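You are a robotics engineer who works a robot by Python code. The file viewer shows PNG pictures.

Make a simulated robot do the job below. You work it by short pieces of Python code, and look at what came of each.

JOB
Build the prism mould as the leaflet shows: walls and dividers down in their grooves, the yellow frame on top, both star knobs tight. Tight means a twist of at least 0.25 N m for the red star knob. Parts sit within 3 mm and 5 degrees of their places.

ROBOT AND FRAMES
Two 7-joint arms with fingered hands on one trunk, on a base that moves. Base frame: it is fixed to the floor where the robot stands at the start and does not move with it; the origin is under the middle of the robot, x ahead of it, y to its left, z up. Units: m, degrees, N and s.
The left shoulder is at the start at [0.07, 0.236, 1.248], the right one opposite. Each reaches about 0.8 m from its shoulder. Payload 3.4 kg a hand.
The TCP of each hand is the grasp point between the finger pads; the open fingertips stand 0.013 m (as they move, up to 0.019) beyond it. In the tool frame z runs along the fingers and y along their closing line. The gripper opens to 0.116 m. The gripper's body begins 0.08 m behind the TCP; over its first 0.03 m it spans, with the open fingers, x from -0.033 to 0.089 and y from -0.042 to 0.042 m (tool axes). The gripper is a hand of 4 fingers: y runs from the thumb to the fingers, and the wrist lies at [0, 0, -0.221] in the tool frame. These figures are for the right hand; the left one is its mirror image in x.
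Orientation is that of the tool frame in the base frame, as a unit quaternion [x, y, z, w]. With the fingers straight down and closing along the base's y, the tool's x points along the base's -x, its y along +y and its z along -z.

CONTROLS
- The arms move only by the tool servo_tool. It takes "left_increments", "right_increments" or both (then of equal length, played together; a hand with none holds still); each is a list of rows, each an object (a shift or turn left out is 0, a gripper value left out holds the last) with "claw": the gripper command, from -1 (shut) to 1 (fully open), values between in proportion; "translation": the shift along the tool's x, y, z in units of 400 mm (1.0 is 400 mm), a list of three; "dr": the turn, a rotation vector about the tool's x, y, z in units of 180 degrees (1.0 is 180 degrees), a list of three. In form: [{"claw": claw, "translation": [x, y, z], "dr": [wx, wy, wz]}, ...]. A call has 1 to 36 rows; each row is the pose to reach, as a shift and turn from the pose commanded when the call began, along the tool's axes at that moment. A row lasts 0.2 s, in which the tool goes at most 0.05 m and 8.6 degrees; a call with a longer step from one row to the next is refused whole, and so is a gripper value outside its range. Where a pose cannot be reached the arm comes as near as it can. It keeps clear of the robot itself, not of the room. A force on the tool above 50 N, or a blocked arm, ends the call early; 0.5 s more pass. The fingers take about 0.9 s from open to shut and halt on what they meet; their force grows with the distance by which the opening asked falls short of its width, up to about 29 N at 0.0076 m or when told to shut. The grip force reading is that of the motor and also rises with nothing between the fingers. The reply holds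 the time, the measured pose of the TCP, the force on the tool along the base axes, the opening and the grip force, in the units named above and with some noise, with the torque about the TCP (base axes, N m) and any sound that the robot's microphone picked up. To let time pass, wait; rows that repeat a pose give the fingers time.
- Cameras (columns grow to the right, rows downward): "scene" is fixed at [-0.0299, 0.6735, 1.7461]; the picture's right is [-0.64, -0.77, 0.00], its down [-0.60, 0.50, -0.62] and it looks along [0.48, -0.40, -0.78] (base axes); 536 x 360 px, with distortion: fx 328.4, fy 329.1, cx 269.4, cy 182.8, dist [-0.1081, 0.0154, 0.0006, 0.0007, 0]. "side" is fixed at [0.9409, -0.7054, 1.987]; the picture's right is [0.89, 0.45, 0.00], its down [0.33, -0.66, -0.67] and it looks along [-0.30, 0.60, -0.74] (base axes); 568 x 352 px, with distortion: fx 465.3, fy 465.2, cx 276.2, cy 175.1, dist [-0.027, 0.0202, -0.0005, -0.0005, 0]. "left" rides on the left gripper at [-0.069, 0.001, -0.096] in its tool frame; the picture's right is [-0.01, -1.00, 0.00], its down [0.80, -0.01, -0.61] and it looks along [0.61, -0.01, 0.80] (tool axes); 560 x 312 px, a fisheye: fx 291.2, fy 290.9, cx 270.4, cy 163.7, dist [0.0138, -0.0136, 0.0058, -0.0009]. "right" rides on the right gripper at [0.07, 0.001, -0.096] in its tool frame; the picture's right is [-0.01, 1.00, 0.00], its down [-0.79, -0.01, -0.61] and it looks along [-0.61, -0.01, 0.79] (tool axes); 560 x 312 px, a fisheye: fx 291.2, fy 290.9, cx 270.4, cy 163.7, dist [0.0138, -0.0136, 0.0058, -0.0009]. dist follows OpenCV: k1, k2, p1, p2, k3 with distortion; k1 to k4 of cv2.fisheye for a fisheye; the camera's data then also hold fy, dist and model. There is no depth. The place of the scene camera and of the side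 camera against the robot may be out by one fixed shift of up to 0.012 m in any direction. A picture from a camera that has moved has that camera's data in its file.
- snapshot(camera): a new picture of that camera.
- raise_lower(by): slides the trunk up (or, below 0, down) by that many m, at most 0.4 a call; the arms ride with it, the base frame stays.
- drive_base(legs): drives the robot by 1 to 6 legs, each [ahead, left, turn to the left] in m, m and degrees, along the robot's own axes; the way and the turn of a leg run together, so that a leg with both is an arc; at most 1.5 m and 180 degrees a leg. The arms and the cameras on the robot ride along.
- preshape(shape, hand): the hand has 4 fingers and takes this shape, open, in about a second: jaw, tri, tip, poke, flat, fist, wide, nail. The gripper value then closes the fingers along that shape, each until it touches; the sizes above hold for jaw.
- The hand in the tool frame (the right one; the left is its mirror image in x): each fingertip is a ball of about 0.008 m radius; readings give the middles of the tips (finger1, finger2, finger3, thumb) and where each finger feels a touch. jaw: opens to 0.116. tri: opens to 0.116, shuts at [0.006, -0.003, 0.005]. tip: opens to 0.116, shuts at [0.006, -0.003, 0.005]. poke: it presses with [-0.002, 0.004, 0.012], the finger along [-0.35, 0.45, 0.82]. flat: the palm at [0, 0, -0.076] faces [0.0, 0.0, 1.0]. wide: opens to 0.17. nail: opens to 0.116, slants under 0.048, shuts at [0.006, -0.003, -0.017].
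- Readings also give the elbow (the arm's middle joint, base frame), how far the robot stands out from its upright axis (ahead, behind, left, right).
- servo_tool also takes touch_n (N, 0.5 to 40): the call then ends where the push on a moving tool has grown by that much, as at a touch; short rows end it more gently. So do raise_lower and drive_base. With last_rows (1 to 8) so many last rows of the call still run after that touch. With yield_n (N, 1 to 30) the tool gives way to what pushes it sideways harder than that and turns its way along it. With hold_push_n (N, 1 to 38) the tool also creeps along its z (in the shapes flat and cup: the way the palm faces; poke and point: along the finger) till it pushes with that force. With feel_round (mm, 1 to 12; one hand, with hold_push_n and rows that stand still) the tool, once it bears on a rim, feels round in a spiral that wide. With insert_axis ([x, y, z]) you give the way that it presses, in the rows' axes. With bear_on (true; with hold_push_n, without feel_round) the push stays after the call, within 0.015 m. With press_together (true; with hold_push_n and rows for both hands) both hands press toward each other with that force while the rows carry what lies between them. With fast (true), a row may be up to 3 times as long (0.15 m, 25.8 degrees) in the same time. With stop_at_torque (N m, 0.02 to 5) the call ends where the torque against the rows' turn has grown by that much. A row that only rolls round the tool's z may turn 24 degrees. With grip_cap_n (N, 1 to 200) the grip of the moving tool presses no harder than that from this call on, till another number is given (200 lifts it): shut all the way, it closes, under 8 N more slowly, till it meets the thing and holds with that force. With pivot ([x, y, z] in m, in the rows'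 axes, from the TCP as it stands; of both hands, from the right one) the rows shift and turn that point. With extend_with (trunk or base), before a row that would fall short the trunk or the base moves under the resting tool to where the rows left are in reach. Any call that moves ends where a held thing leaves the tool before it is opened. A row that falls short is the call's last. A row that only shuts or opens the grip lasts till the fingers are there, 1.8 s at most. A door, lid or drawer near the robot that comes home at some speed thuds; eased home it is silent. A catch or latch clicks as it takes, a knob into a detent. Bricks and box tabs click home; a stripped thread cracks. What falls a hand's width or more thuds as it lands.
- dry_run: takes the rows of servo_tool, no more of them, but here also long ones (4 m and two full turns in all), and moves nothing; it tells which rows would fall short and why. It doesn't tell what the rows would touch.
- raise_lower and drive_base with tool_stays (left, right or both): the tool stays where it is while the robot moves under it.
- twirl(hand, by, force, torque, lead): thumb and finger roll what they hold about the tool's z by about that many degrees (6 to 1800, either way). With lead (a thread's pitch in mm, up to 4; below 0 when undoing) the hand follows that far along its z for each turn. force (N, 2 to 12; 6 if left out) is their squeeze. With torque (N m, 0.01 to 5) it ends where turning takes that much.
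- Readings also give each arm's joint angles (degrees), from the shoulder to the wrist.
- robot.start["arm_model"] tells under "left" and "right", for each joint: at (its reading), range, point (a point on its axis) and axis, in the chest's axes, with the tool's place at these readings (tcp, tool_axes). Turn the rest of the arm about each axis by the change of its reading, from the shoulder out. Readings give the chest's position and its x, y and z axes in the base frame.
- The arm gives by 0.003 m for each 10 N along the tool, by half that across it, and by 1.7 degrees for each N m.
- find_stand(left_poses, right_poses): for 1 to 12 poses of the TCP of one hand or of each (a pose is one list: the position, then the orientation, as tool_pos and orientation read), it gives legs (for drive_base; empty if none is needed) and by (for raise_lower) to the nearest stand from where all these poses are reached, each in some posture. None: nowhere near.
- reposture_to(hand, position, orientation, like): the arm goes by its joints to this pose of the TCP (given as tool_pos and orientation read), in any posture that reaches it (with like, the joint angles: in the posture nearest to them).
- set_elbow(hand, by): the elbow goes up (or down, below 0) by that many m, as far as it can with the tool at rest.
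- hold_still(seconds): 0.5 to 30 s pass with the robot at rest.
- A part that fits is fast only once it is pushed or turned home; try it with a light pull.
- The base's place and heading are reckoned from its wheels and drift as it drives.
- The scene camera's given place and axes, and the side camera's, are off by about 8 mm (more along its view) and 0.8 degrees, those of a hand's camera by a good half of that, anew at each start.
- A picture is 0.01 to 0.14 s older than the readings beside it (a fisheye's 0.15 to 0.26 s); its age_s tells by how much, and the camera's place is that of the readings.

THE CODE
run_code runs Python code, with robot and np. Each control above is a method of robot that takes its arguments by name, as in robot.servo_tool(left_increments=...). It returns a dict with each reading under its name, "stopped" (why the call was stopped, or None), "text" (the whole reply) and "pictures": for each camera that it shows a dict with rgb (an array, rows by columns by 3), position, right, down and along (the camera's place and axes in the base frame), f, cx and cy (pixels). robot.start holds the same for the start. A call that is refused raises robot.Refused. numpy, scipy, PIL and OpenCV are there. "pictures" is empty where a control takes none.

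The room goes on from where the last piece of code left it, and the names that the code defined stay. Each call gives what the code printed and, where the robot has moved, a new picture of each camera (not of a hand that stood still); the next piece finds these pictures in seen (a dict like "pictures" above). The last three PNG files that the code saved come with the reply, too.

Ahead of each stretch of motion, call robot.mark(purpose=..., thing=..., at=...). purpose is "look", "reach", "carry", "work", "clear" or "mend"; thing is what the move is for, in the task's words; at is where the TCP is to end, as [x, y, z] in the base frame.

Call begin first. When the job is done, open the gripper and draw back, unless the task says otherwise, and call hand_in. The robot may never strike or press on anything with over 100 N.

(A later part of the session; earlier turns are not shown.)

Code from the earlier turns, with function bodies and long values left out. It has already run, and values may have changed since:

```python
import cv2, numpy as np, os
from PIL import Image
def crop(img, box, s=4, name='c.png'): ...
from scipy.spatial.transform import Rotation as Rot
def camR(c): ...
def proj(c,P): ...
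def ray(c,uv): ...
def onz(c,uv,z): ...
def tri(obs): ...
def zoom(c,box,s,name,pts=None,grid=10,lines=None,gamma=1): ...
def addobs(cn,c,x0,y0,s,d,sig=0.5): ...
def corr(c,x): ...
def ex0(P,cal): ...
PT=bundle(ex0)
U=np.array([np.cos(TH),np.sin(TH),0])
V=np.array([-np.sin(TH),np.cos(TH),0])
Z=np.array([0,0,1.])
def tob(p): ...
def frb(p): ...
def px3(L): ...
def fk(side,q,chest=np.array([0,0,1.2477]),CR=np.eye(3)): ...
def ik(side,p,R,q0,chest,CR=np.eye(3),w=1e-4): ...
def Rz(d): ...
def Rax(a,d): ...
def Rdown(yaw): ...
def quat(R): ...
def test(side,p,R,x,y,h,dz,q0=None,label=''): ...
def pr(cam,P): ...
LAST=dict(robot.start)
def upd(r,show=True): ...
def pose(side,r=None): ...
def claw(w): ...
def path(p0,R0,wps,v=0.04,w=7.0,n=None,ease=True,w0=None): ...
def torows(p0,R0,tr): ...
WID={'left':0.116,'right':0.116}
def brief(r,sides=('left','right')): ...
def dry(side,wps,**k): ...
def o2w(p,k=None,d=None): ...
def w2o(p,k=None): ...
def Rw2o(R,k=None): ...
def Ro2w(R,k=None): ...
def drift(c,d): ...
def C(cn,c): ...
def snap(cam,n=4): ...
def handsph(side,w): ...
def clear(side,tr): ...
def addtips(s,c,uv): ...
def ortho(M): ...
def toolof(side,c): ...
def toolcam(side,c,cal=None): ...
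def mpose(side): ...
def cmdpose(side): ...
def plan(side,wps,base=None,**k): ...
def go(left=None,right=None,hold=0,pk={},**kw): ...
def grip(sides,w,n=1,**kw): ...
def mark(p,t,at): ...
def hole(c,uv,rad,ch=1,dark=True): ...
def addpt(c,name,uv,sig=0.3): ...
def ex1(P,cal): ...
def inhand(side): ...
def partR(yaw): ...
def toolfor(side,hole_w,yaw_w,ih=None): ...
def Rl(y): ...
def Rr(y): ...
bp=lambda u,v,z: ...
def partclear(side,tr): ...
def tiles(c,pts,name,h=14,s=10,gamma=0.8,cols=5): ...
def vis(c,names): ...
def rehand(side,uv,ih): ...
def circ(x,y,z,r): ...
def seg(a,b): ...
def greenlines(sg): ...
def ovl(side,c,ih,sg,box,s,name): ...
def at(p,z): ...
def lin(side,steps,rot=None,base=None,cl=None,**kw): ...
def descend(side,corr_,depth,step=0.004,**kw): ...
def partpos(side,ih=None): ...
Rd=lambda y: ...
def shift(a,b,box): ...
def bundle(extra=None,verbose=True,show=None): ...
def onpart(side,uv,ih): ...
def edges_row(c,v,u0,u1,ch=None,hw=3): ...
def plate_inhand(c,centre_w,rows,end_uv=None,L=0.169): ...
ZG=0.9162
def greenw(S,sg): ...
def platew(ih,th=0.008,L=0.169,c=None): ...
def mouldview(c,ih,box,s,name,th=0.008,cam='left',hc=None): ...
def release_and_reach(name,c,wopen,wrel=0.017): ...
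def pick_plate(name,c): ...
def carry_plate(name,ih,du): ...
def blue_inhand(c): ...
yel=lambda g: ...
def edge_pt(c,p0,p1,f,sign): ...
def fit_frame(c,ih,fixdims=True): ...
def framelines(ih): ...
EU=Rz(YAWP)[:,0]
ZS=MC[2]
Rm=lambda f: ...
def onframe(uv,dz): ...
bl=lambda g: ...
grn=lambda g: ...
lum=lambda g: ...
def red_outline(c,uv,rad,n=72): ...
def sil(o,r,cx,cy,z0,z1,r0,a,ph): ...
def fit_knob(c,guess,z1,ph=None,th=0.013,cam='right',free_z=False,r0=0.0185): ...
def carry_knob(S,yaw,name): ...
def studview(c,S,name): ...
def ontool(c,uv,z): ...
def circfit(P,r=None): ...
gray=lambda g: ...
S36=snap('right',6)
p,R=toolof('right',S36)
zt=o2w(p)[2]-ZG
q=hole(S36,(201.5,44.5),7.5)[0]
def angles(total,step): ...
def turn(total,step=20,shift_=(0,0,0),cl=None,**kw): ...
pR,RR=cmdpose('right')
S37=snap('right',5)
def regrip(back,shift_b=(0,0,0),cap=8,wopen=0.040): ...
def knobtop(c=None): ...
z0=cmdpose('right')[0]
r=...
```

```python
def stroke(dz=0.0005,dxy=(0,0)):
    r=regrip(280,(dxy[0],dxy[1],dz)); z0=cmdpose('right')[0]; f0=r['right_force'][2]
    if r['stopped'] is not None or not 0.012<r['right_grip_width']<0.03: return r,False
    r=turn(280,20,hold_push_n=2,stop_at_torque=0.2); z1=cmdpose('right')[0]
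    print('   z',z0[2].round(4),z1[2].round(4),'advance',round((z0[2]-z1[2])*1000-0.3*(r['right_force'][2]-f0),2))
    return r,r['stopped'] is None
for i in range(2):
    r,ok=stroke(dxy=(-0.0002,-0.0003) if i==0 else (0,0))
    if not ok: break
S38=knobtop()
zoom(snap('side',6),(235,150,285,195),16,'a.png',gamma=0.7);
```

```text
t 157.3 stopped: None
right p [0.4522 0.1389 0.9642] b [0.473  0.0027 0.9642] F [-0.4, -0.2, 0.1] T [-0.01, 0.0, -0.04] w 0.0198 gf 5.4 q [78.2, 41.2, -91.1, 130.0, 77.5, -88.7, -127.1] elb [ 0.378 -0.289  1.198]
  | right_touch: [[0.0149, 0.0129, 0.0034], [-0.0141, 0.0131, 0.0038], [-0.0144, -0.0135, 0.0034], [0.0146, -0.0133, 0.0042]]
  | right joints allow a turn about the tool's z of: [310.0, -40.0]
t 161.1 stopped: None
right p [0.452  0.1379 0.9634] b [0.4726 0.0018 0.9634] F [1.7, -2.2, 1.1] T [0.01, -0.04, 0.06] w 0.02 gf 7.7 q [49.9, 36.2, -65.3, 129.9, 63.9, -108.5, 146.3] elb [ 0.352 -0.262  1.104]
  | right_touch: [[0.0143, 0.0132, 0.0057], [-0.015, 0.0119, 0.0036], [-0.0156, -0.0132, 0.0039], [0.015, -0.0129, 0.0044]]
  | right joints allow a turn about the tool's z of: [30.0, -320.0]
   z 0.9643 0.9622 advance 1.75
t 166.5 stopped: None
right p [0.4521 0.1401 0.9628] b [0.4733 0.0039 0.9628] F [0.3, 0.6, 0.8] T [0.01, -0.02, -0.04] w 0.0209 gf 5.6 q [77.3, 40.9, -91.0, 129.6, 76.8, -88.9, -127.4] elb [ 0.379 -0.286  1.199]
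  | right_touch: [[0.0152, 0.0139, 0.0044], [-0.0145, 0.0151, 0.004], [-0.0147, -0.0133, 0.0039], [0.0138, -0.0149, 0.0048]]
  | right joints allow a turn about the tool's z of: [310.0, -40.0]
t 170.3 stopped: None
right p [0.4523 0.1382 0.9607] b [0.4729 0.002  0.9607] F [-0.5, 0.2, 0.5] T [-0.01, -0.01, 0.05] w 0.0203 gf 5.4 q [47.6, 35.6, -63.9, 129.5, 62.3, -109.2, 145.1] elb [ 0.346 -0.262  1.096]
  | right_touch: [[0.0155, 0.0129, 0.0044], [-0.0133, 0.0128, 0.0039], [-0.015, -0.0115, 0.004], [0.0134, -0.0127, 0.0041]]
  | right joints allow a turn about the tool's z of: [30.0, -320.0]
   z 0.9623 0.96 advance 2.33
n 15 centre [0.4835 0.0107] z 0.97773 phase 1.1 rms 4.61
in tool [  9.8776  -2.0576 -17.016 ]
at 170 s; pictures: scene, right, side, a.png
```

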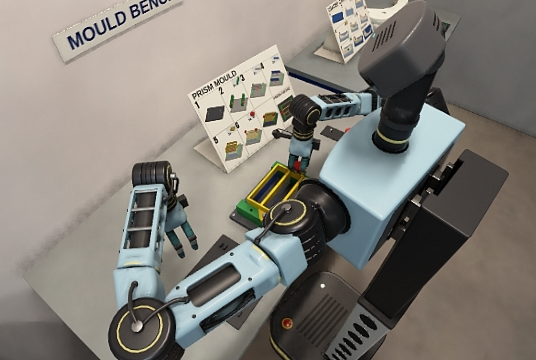

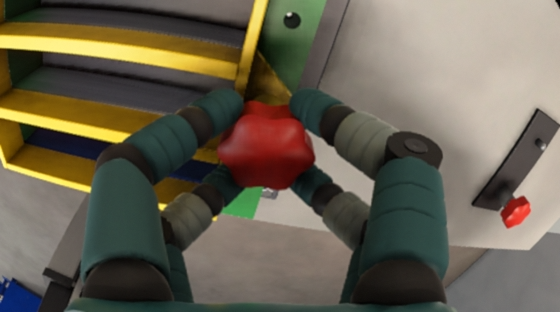

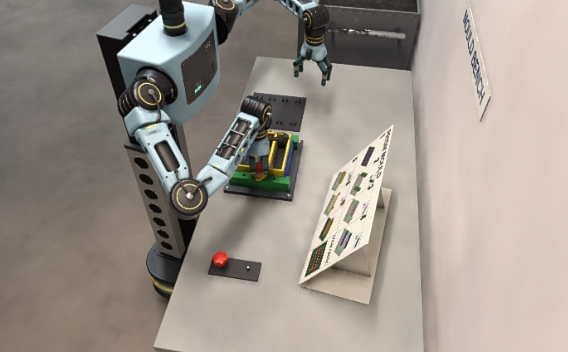

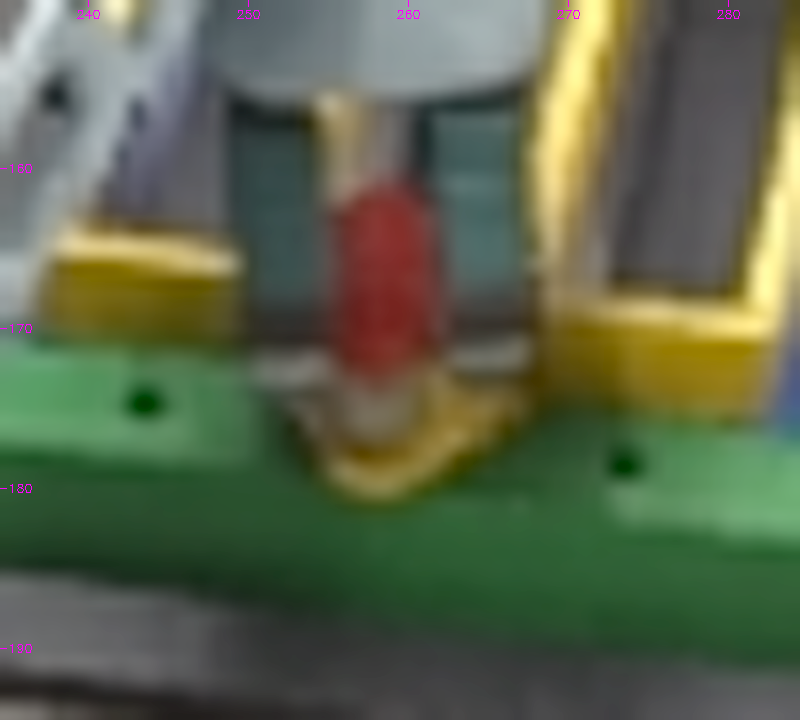

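```python
def stroke(zstart,cap=8):
    pR,RR=cmdpose('right')
    r=regrip(280,(0,0,zstart-pR[2]),cap=cap); z0=cmdpose('right')[0]; f0=r['right_force'][2]
    if r['stopped'] is not None or not 0.012<r['right_grip_width']<0.03: return r,False
    r=turn(280,20,hold_push_n=1.5,stop_at_torque=0.2); z1=cmdpose('right')[0]
    print('   z',z0[2].round(4),z1[2].round(4),'advance',round((z0[2]-z1[2])*1000-0.3*(r['right_force'][2]-f0),2))
    return r,(r['stopped'] is None and abs(r['right_torque'][2])<0.13)
for zs in(0.9622,0.9612):
    r,ok=stroke(zs)
    if not ok: break
S39=snap('right',5); zoom(S39,(190,50,350,210),7,'a.png',gamma=0.7,grid=20);
```

```text
Traceback (most recent call last):
  File "code75", line 10, in <module>
    r,ok=stroke(zs)
         ~~~~~~^^^^
  File "code75", line 4, in stroke
    r=regrip(280,(0,0,zstart-pR[2]),cap=cap); z0=cmdpose('right')[0]; f0=r['right_force'][2]
  File "code73", line 6, in regrip
    r=robot.servo_tool(right_increments=rows,grip_cap_n=cap); upd(r,False); brief(r,['right']); WID['right']=0; return r
Refused: row 2 steps farther than a row can; nothing moved
at 170 s; pictures: scene, side
```

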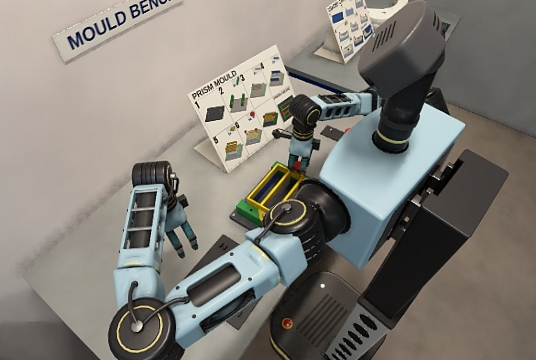

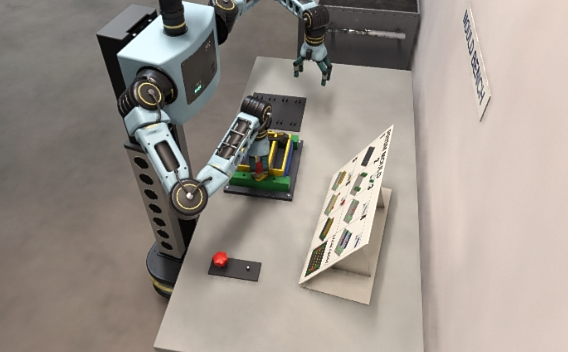

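```python
def regrip(back,shift_b=(0,0,0),cap=8,wopen=0.040):
    pR,RR=cmdpose('right'); s=RR.T@np.array(shift_b,float)
    A=angles(-back,23.9); A[0]=max(A[0],-8.0)
    if abs(A[1]-A[0])>23.9: A=np.r_[-8.0,-8.0+np.linspace(0,1,int(np.ceil((back-8)/23.5))+1)[1:]*(-back+8)]
    rows=[{'claw':claw(wopen)}]+[{'claw':claw(wopen),'translation':[float(a)/0.4 for a in s],'dr':[0,0,float(a/180)]} for a in A]
    rows.append(dict(rows[-1],claw=-1.0))
    r=robot.servo_tool(right_increments=rows,grip_cap_n=cap); upd(r,False); brief(r,['right']); WID['right']=0; return r
for zs in(0.9622,0.9612):
    r,ok=stroke(zs)
    if not ok: break
S39=snap('right',5); zoom(S39,(190,50,350,210),7,'a.png',gamma=0.7,grid=20);
```

```text
t 175.7 stopped: None
right p [0.4521 0.14   0.9605] b [0.4733 0.0038 0.9605] F [0.6, 0.0, -0.1] T [0.02, -0.03, 0.01] w 0.0224 gf 5.3 q [77.5, 41.1, -91.3, 129.8, 76.6, -88.4, -127.1] elb [ 0.375 -0.289  1.201]
  | right_touch: [[0.0138, 0.0151, 0.0038], [-0.0137, 0.0141, 0.004], [-0.0128, -0.0141, 0.0039], [0.0148, -0.0126, 0.0043]]
  | right joints allow a turn about the tool's z of: [310.0, -40.0]
t 179.4 stopped: None
right p [0.4517 0.1395 0.9604] b [0.4727 0.0034 0.9604] F [-2.5, -2.3, 0.9] T [0.01, 0.04, 0.03] w 0.023 gf 8.3 q [47.6, 35.7, -64.0, 129.5, 62.2, -109.0, 145.3] elb [ 0.347 -0.262  1.095]
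  | right_touch: [[0.0143, 0.0151, 0.0034], [-0.0139, 0.0139, 0.0048], [-0.0133, -0.0129, 0.0029], [0.015, -0.0125, 0.0045]]
  | right joints allow a turn about the tool's z of: [30.0, -320.0]
   z 0.9617 0.9602 advance 1.19
t 184.8 stopped: None
right p [0.4519 0.1402 0.9606] b [0.4731 0.004  0.9606] F [-0.5, -0.4, 0.4] T [0.02, 0.02, 0.0] w 0.02 gf 8.2 q [76.6, 41.0, -90.6, 129.6, 76.2, -89.1, -127.4] elb [ 0.375 -0.287  1.193]
  | right_touch: [[0.0141, 0.015, 0.0047], [-0.0146, 0.0141, 0.0047], [-0.0136, -0.012, 0.006], [0.014, -0.0126, 0.0046]]
  | right joints allow a turn about the tool's z of: [310.0, -40.0]
t 186.8 stopped: stopped in row 8 (right hand): the torque grew by the amount asked; the commanded pose is now the measured one
right p [0.4518 0.1394 0.9605] b [0.4728 0.0033 0.9605] F [1.1, -1.0, 1.1] T [-0.06, 0.0, -0.26] w 0.0187 gf 8.2 q [67.8, 40.3, -82.7, 129.6, 72.2, -95.0, -34.2] elb [ 0.37  -0.282  1.164]
  | right_touch: [[0.0147, 0.0129, 0.0054], [-0.015, 0.0106, 0.0046], [-0.0149, -0.0132, 0.0047], [0.0161, -0.0129, 0.0031]]
  | right joints allow a turn about the tool's z of: [210.0, -140.0]
  | stopped in row 8 (right hand): the torque grew by the amount asked; the commanded pose is now the measured one
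   z 0.9612 0.9598 advance 1.19
at 187 s; pictures: scene, right, side, a.png
```

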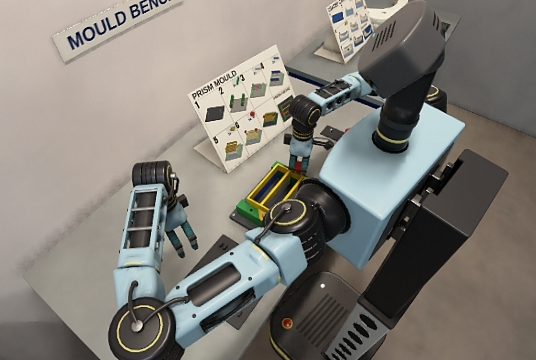

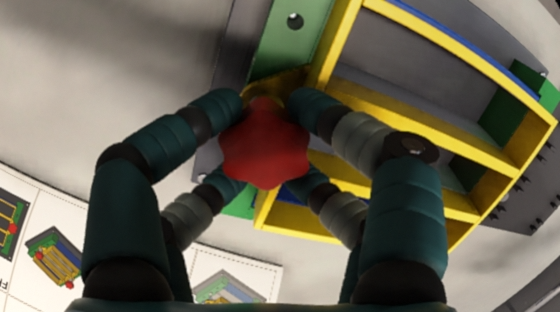

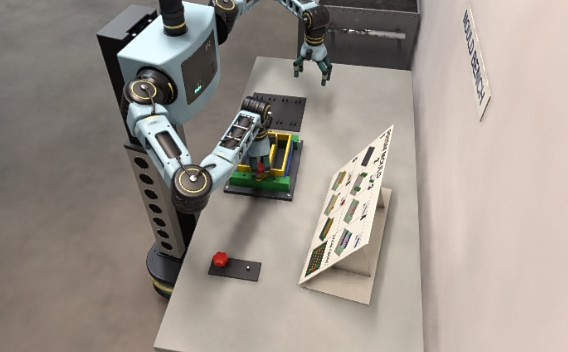

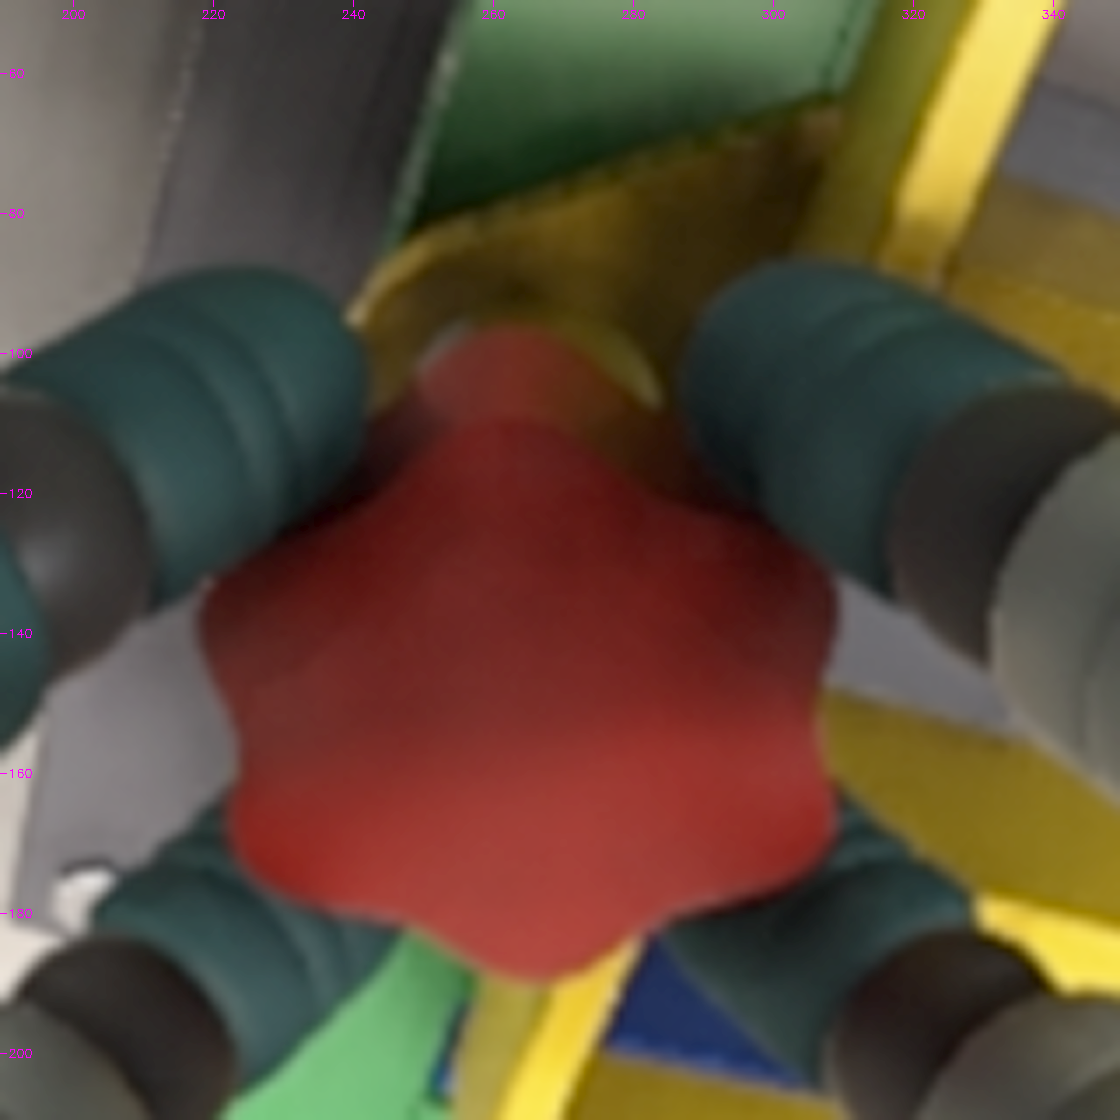

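```python
def tighten(extra,total=40,step=2.0,cap=22):
    rows=[{'claw':-1.0}]*2+[{'claw':-1.0,'dr':[0,0,float(a/180)]} for a in np.arange(step,total+.1,step)]
    R0=pose('right')[1]
    r=robot.servo_tool(right_increments=rows,grip_cap_n=cap,stop_at_torque=extra); upd(r,False); brief(r,['right'])
    print('turned',np.degrees(Rot.from_matrix(R0.T@pose('right')[1]).as_rotvec())); return r
mark('work','red star knob on the right stud',pose('right')[0])
r=tighten(0.16)
S40=snap('right',5); zoom(S40,(190,50,350,210),7,'a.png',gamma=0.7,grid=20);
```

```text
t 188.4 stopped: stopped in row 6 (right hand): the torque grew by the amount asked; the commanded pose is now the measured one
right p [0.4528 0.1408 0.9585] b [0.4742 0.0043 0.9585] F [3.8, 0.3, 0.6] T [0.03, -0.01, 0.09] w 0.0192 gf 21.9 q [67.4, 40.4, -82.4, 129.6, 72.2, -95.2, -31.5] elb [ 0.369 -0.282  1.166]
  | right_touch: [[0.0143, 0.0122, 0.0038], [-0.015, 0.0116, 0.0037], [-0.0152, -0.0117, 0.003], [0.0159, -0.0122, 0.0038]]
  | right joints allow a turn about the tool's z of: [210.0, -140.0]
  | stopped in row 6 (right hand): the torque grew by the amount asked; the commanded pose is now the measured one
turned [-0.037   0.1115  2.8641]
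at 188 s; pictures: scene, side, a.png
```

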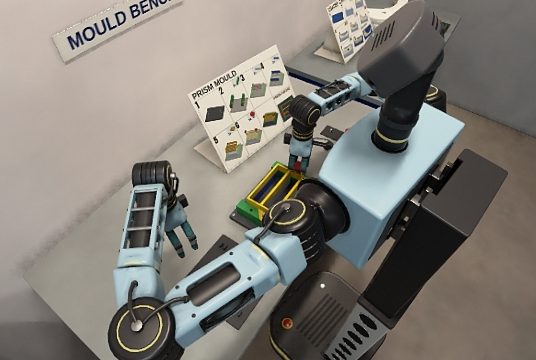

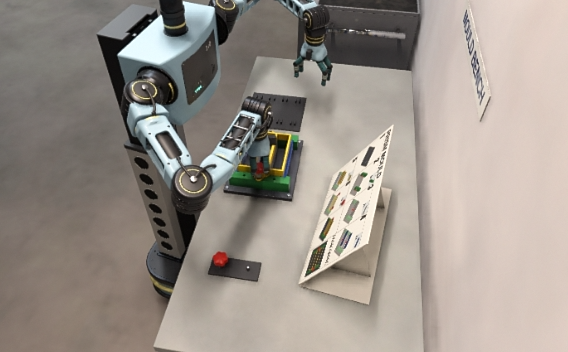

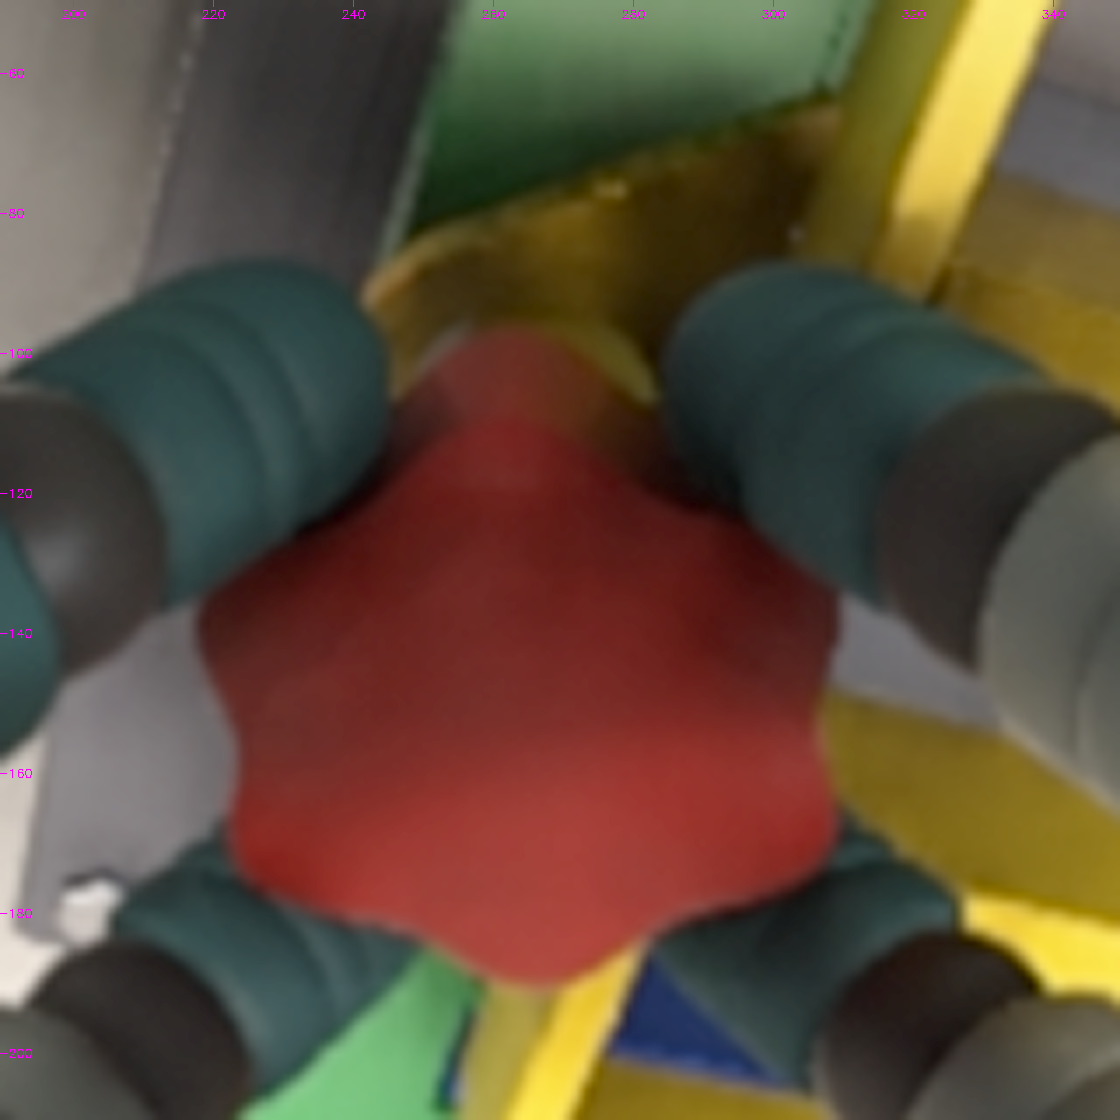

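```python
def tighten(extra,total=45,step=1.5,cap=22,pre=0):
    rows=[{'claw':-1.0}]*pre+[{'claw':-1.0,'dr':[0,0,float(a/180)]} for a in np.arange(step,total+.1,step)]
    R0=pose('right')[1]
    r=robot.servo_tool(right_increments=rows,grip_cap_n=cap,stop_at_torque=extra); upd(r,False); brief(r,['right'])
    print('turned',np.degrees(Rot.from_matrix(R0.T@pose('right')[1]).as_rotvec())); return r
r=tighten(0.32)
S41=snap('right',5); zoom(S41,(190,50,350,210),7,'a.png',gamma=0.7,grid=20);
```

```text
t 189.6 stopped: stopped in row 4 (right hand): the torque grew by the amount asked; the commanded pose is now the measured one
right p [0.4529 0.1405 0.9585] b [0.4742 0.004  0.9585] F [2.9, -2.3, 0.5] T [0.05, 0.01, 0.25] w 0.0193 gf 21.9 q [67.2, 40.3, -82.1, 129.4, 72.3, -95.4, -29.8] elb [ 0.366 -0.283  1.164]
  | right_touch: [[0.0148, 0.0127, 0.0038], [-0.0143, 0.0109, 0.0046], [-0.0145, -0.0113, 0.0031], [0.0165, -0.0113, 0.0042]]
  | right joints allow a turn about the tool's z of: [210.0, -140.0]
  | stopped in row 4 (right hand): the torque grew by the amount asked; the commanded pose is now the measured one
turned [-0.2886  0.1535  1.9208]
at 190 s; pictures: scene, side, a.png
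```

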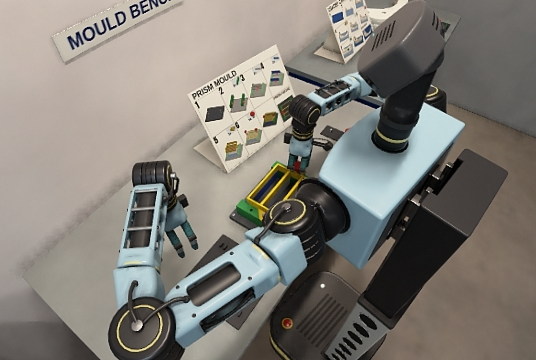

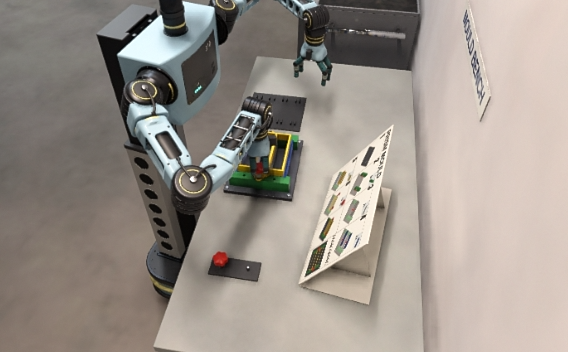

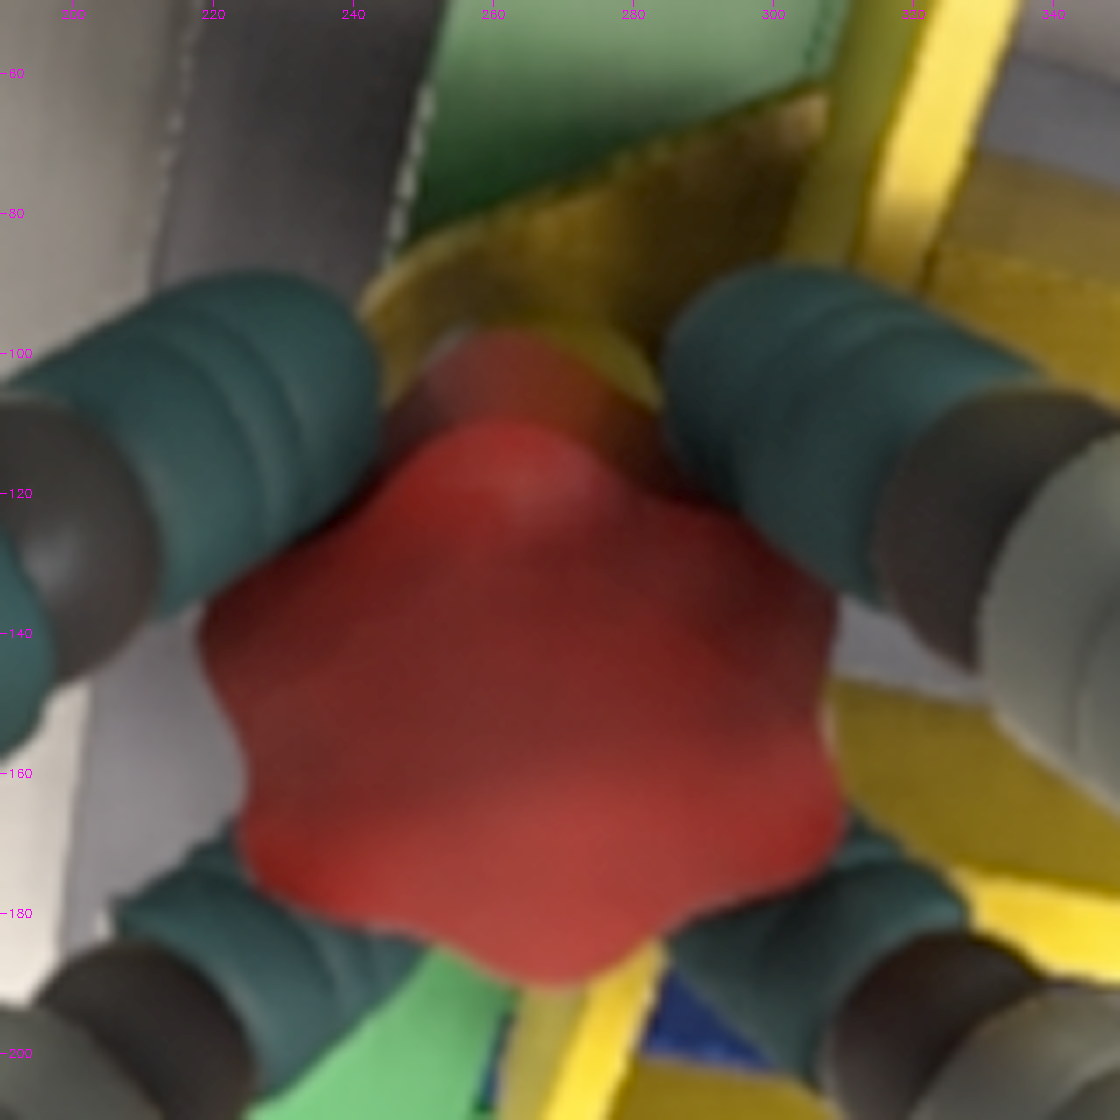

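```python
def holdtwist(deg):
    rows=[{'claw':-1.0,'dr':[0,0,deg/2/180]}]+[{'claw':-1.0,'dr':[0,0,deg/180]}]*4
    r=robot.servo_tool(right_increments=rows); upd(r,False); brief(r,['right']); return r
r=holdtwist(2.2)
```

```text
t 191.2 stopped: None
right p [0.4529 0.1405 0.9585] b [0.4742 0.004  0.9585] F [2.6, -1.9, -0.2] T [0.03, 0.02, 0.6] w 0.0197 gf 22.0 q [67.0, 40.3, -81.9, 129.3, 72.3, -95.5, -28.1] elb [ 0.37  -0.281  1.16 ]
  | right_touch: [[0.0152, 0.0131, 0.0034], [-0.016, 0.0108, 0.004], [-0.0149, -0.0109, 0.0022], [0.016, -0.0126, 0.004]]
  | right joints allow a turn about the tool's z of: [210.0, -140.0]
at 191 s; pictures: scene, side
```

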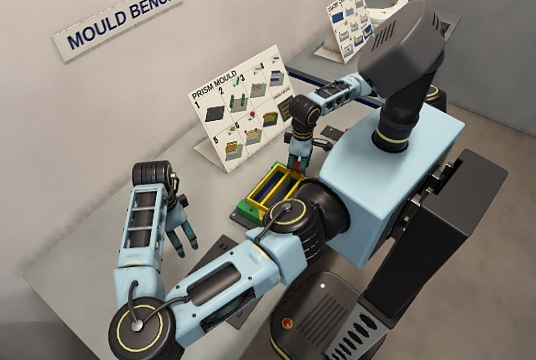

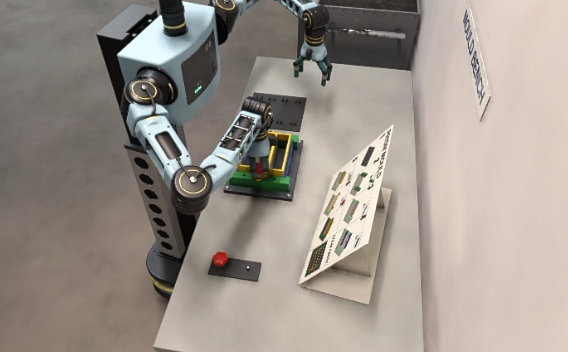

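```python
pR,RR=cmdpose('right')
mark('clear','red star knob on the right stud',pR+[0,0,0.04]); grip(['right'],0.046)
KN=PT['kn_n'].copy()
wr=[(pR+[0,0,0.035],RR,0.048,0.018),(bp(0.45,-0.15,0.995),Rd(42),0.052),(w2o(at(KN,0.965))+0.015*V,Rd(46),0.052),(w2o(at(KN,0.935)),Rd(46.8),0.052,0.02)]
a=dry('right',wr+[(w2o(at(KN,0.9)),Rd(46.8))])
if 'every row' in a['text']:
    mark('reach','second red star knob',wr[-1][0]); go(right=wr,hold=1)
    S42=snap('right',5); K2,ph2=fit_knob(S42,KN,0.908); print(tob(o2w(toolof('right',S42)[0])))
    sd=snap('side',8); 
    L=[proj(C('side',sd),circ(*PT['studR'][:2],z,r_)) for z,r_ in((0.9212,0.0095),(0.9635,0.02))]
    a=zoom(sd,(235,150,285,195),14,None,gamma=0.7,lines=L); b=zoom(sd,(235,150,285,195),14,None,gamma=0.7); Image.fromarray(np.hstack([a,b])).save('a.png')
```

```text
t 192.5 stopped: None
right p [0.4524 0.1408 0.9588] b [0.4738 0.0044 0.9588] F [0.3, -0.5, 0.5] T [0.0, 0.03, 0.02] w 0.0469 gf 0.1 q [66.9, 40.3, -81.8, 129.3, 72.3, -95.6, -27.1] elb [ 0.37  -0.281  1.16 ]
  | right joints allow a turn about the tool's z of: [210.0, -140.0]
right tips [[0.0195, 0.0321, 0.0043], [-0.0187, 0.0314, 0.005], [-0.0187, -0.0321, 0.0047], [0.0183, -0.0309, 0.0058]]
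15 rows: every row is in reach
right fingertips at the last pose, as now bent (base frame): [[0.454, -0.154, 0.895], [0.481, -0.127, 0.895], [0.526, -0.171, 0.895], [0.499, -0.197, 0.895]]
t 196.3 stopped: None
right p [ 0.4907 -0.1628  0.9348] b [ 0.423  -0.2973  0.9348] F [-0.3, -0.1, 0.1] T [0.04, 0.01, -0.03] w 0.0514 gf 0.0 q [56.9, 96.6, -76.4, 124.4, 81.9, -72.2, -101.4] elb [ 0.138 -0.36   1.256]
  | right joints allow a turn about the tool's z of: [270.0, -70.0]
n 58 centre [ 0.4271 -0.2965] r0 0.01896 phase 17.1 rms 1.24
[ 0.4278 -0.2964  0.9343]
at 196 s; pictures: scene, right, side, a.png
```

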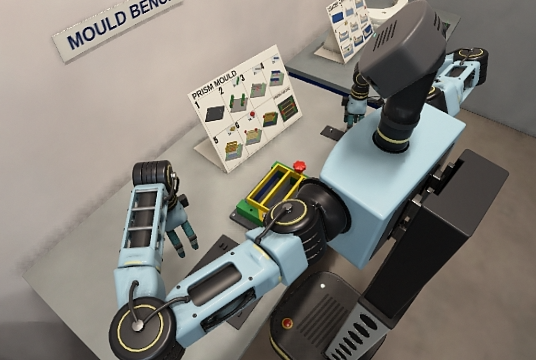

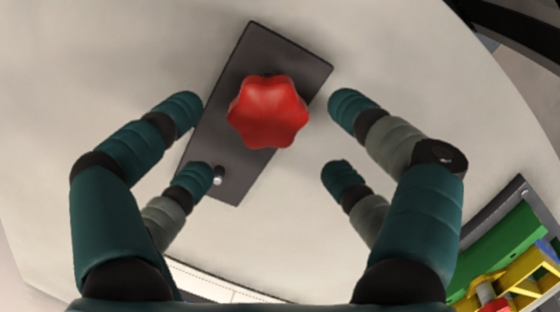

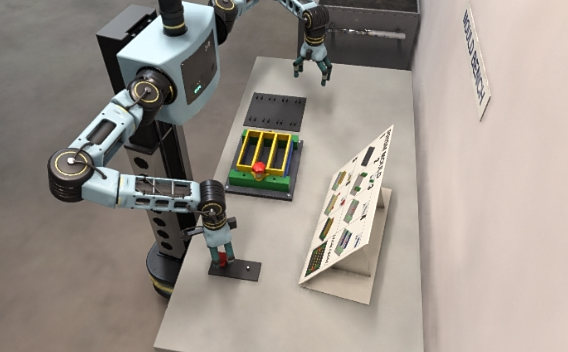

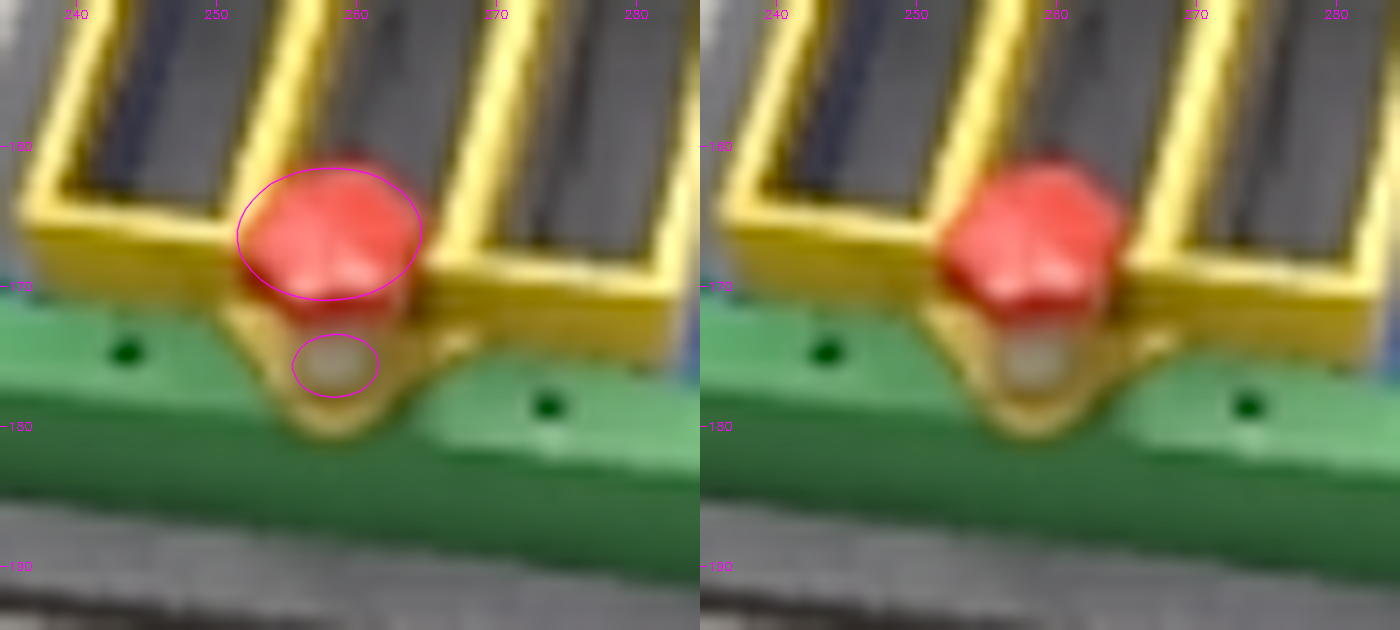

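```python
pR,RR=cmdpose('right'); pg=at(pR-0.0004*U,0.9055)
mark('reach','second red star knob',pg)
go(right=[(pg,RR,None,0.01)]); r=grip(['right'],0.0,grip_cap_n=16)
S43=snap('right',5)
if 0.014<r['right_grip_width']<0.028:
    KT=np.array([0.0006,0.0002,0.0365])
    pR,RR=cmdpose('right'); y0=46.8; yaw=150; Rt=Rd(yaw)
    pt=w2o(at(PT['studL'],ZS+0.009)-0.0015*U)-Rt@KT; dd=pt-pR
    wr=[(pR+[0,0,0.03],RR,None,0.014),(at(pR+0.15*dd+0.01*U,0.995),Rd(y0+0.15*(yaw-y0)),None,0.035),(at(pR+0.45*dd+0.015*U,1.022),Rd(y0+0.5*(yaw-y0))),(at(pR+0.72*dd+0.01*U,1.02),Rd(y0+0.8*(yaw-y0))),(at(pR+0.97*dd,0.996),Rd(yaw-1)),(pt,Rt,None,0.018)]
    a=dry('right',wr+[(pt-[0,0,0.025],Rt)])
    if 'every row' in a['text']:
        mark('carry','second red star knob to the left stud',pt); go(right=wr,hold=2); S44=snap('right',6); studview(S44,PT['studL'],'a.png')
        S44L=snap('left',6); zoom(S44L,(200,230,300,312),10,'c.png',gamma=0.7)
```

```text
t 197.7 stopped: None
right p [ 0.4895 -0.1625  0.9054] b [ 0.4219 -0.2967  0.9054] F [-0.5, 0.1, 0.3] T [0.0, -0.01, -0.01] w 0.0514 gf 0.1 q [54.1, 94.4, -78.6, 122.4, 78.6, -68.1, -100.4] elb [ 0.149 -0.359  1.246]
  | right joints allow a turn about the tool's z of: [270.0, -70.0]
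t 199.5 stopped: None
right p [ 0.4896 -0.1627  0.9052] b [ 0.4219 -0.2969  0.9052] F [0.2, -0.7, -0.3] T [-0.01, -0.01, -0.05] w 0.0196 gf 11.4 q [54.0, 94.5, -78.6, 122.3, 78.6, -68.1, -100.4] elb [ 0.149 -0.359  1.246]
  | right_touch: [[0.0149, 0.0141, 0.0046], [-0.0149, 0.0131, 0.0043], [-0.0154, -0.0116, 0.0041], [0.0147, -0.013, 0.0031]]
  | right joints allow a turn about the tool's z of: [270.0, -70.0]
right tips [[0.0195, 0.0176, 0.0044], [-0.0184, 0.0169, 0.0041], [-0.019, -0.015, 0.0044], [0.0191, -0.0158, 0.0043]]
22 rows: every row is in reach
right fingertips at the last pose, as now bent (base frame): [[0.405, 0.306, 0.951], [0.372, 0.326, 0.951], [0.389, 0.354, 0.951], [0.422, 0.335, 0.95]]
t 205.6 stopped: None
right p [0.3981 0.3313 0.9803] b [0.4767 0.2025 0.9803] F [1.1, 0.7, -1.1] T [0.03, 0.01, 0.02] w 0.0198 gf 10.9 q [75.3, -2.4, -87.7, 102.8, 76.1, -95.9, -130.0] elb [ 0.461 -0.103  1.177]
  | right_touch: [[0.0156, 0.0131, 0.0034], [-0.0148, 0.0123, 0.0035], [-0.0149, -0.0114, 0.0037], [0.0151, -0.0124, 0.0035]]
  | right joints allow a turn about the tool's z of: [310.0, -40.0]
hub foot [0.4783 0.2065 0.9433] stud [0.4772 0.2056 0.9345]
at 206 s; pictures: scene, right, side, a.png, b.png, c.png
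```

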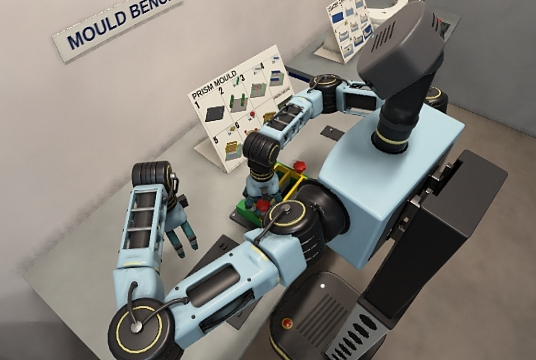

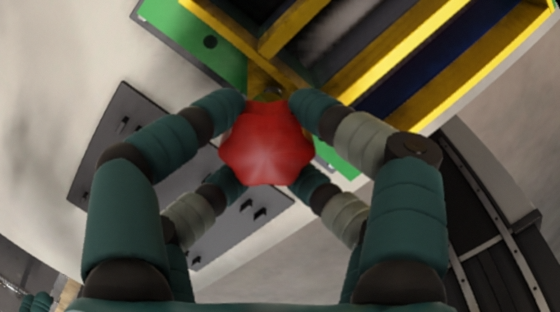

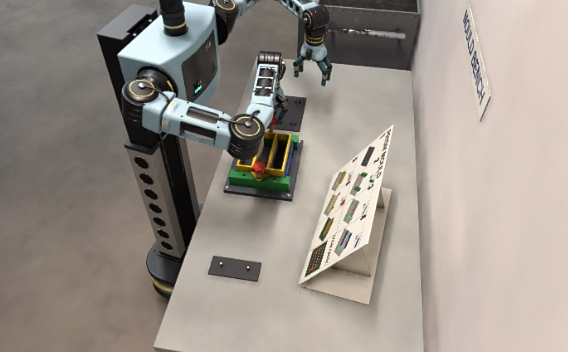

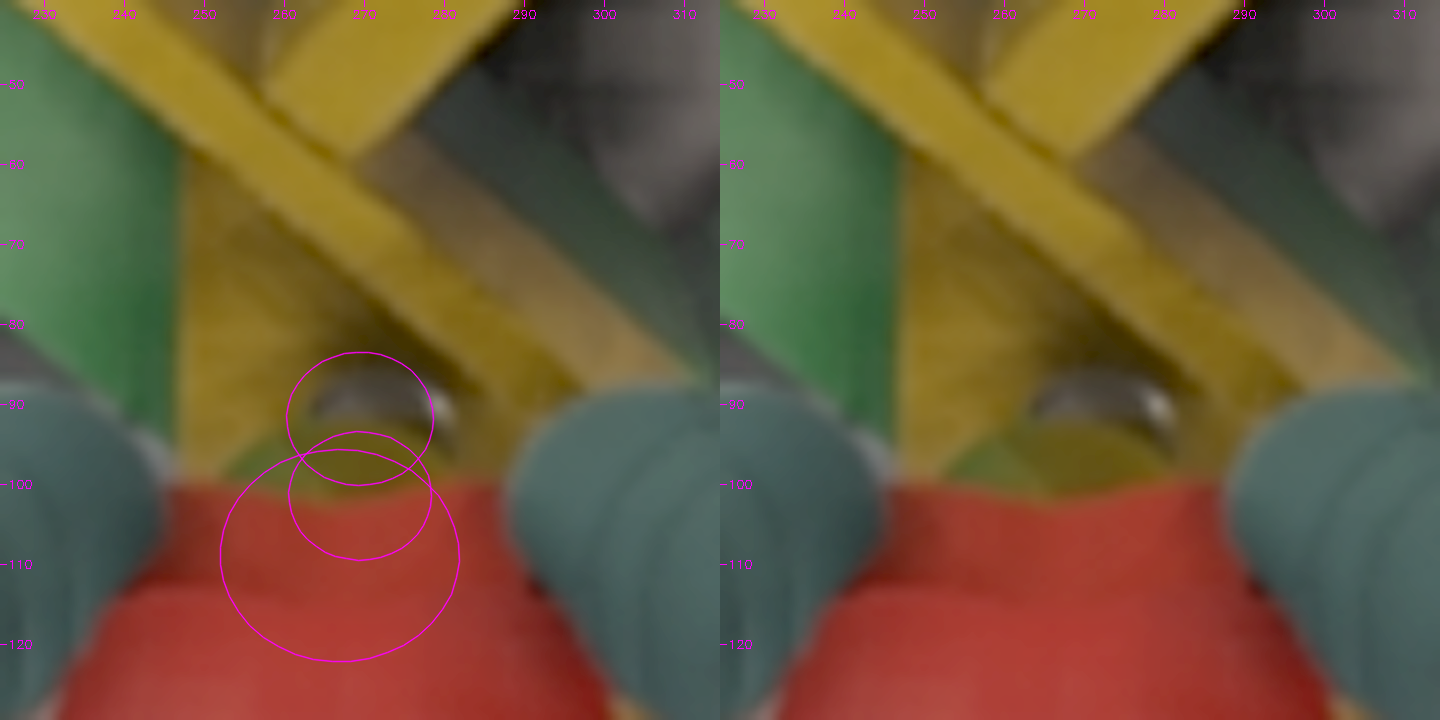

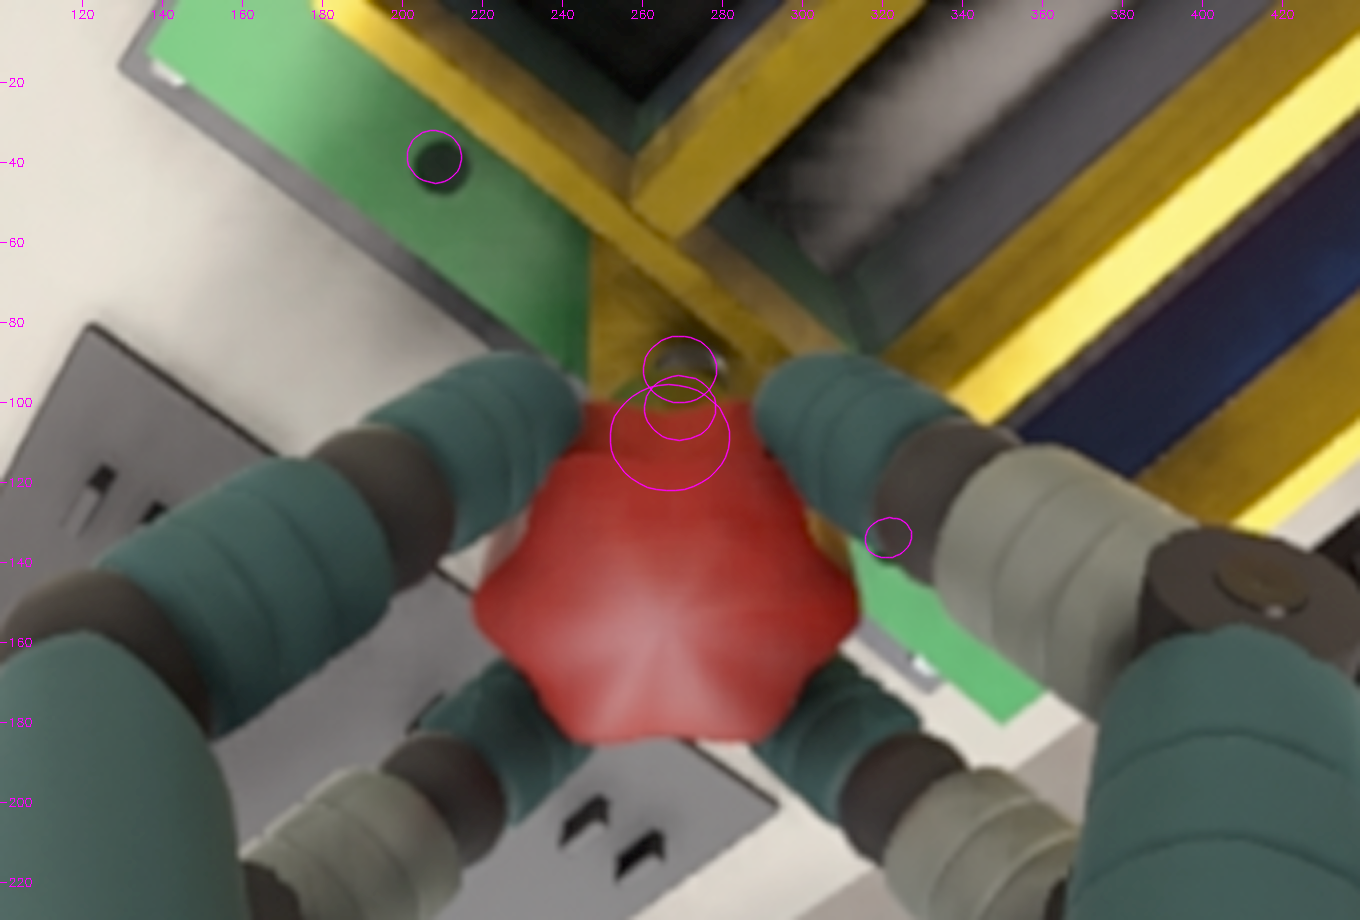

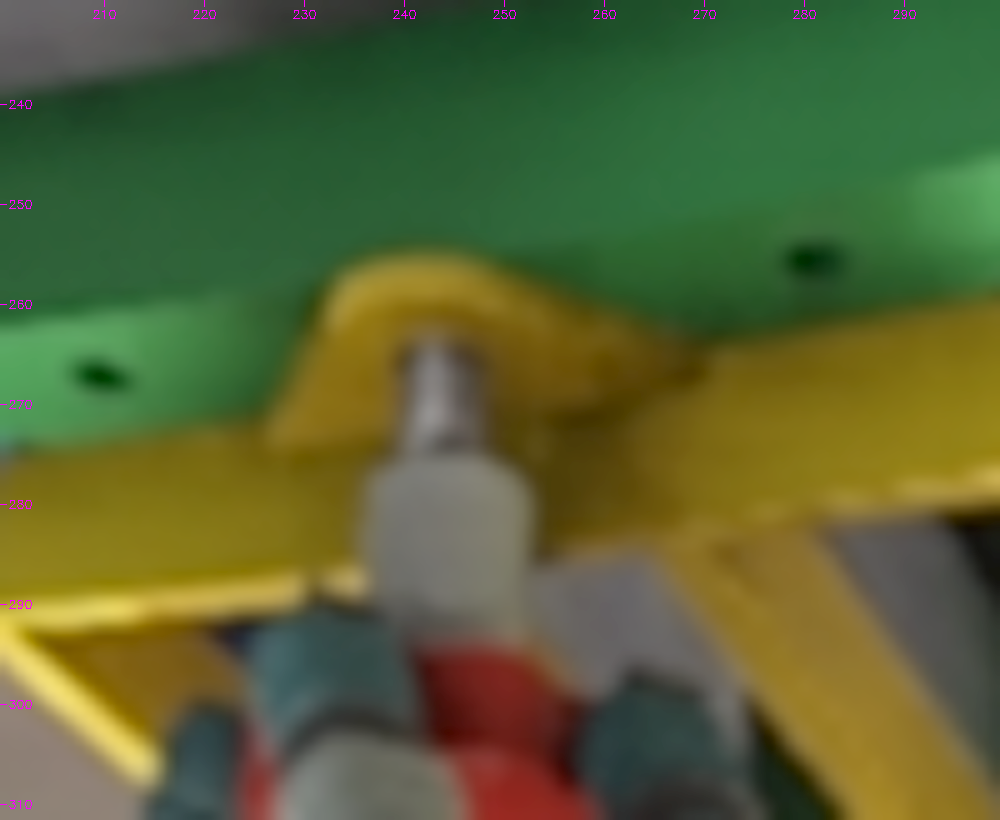

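```python
cl_=C('left',S44L); gray=lambda g:g.mean(-1); neu=lambda g:g[...,2]-0.5*g[...,0]
a=edge_pt(S44L,(235,269.5),(243,269.5),neu,1); b=edge_pt(S44L,(245,269.5),(252,269.5),neu,-1); sc=(a+b)/2
a2=edge_pt(S44L,(231,283),(240,283),neu,1); b2=edge_pt(S44L,(249,283),(257,283),neu,-1); hc=(a2+b2)/2
vl=proj(cl_,[at(PT['studL'],z) for z in np.linspace(0.92,0.97,26)]); f=lambda v:np.interp(v,vl[:,1],vl[:,0])
dist=np.linalg.norm(cl_['position']-at(PT['studL'],0.95)); print(a,b,a2,b2,'hub - stud, px',(hc[0]-f(hc[1]))-(sc[0]-f(sc[1])),'mm/px',dist/291*1000,'axis',tob(cl_['right']))
p,R=toolof('right',S44); q=hole(S44,(209.3,41),6.8)[0]; zt=o2w(p)[2]-ZG
print('stud from pin hole',(ontool(S44,[q],zt)[0]-R.T@(w2o(PT['studL']+0.0482*EU)-w2o(PT['studL'])))*1000)
st=np.array([(263.8,91.5),(265.5,88.5),(268.3,86.4),(272,85.8),(275.5,86.6),(278.7,88.8),(280.5,92.5)]); print('stud',circfit(ontool(S44,st,o2w(p)[2]-0.9212),0.005))
hub=np.array([(252,99),(255,95.8),(259,93.4),(263,92.4),(267,92),(272,92.5),(277,94.5),(281,98)]); print('hub',circfit(ontool(S44,hub,0.0375),0.0095))
```

```text
[240.434 269.5  ] [247.7194 269.5   ] [235.5754 283.    ] [252.5723 283.    ] hub - stud, px 0.8594617241267599 mm/px 1.1948782382243417 axis [ 0.9474 -0.3202  0.0009]
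stud from pin hole [-1.2385  2.5767 63.6201]
stud [-0.4519  3.0619]
hub [0.2585 0.1956]
at 206 s; pictures: none, as the robot has not moved
```

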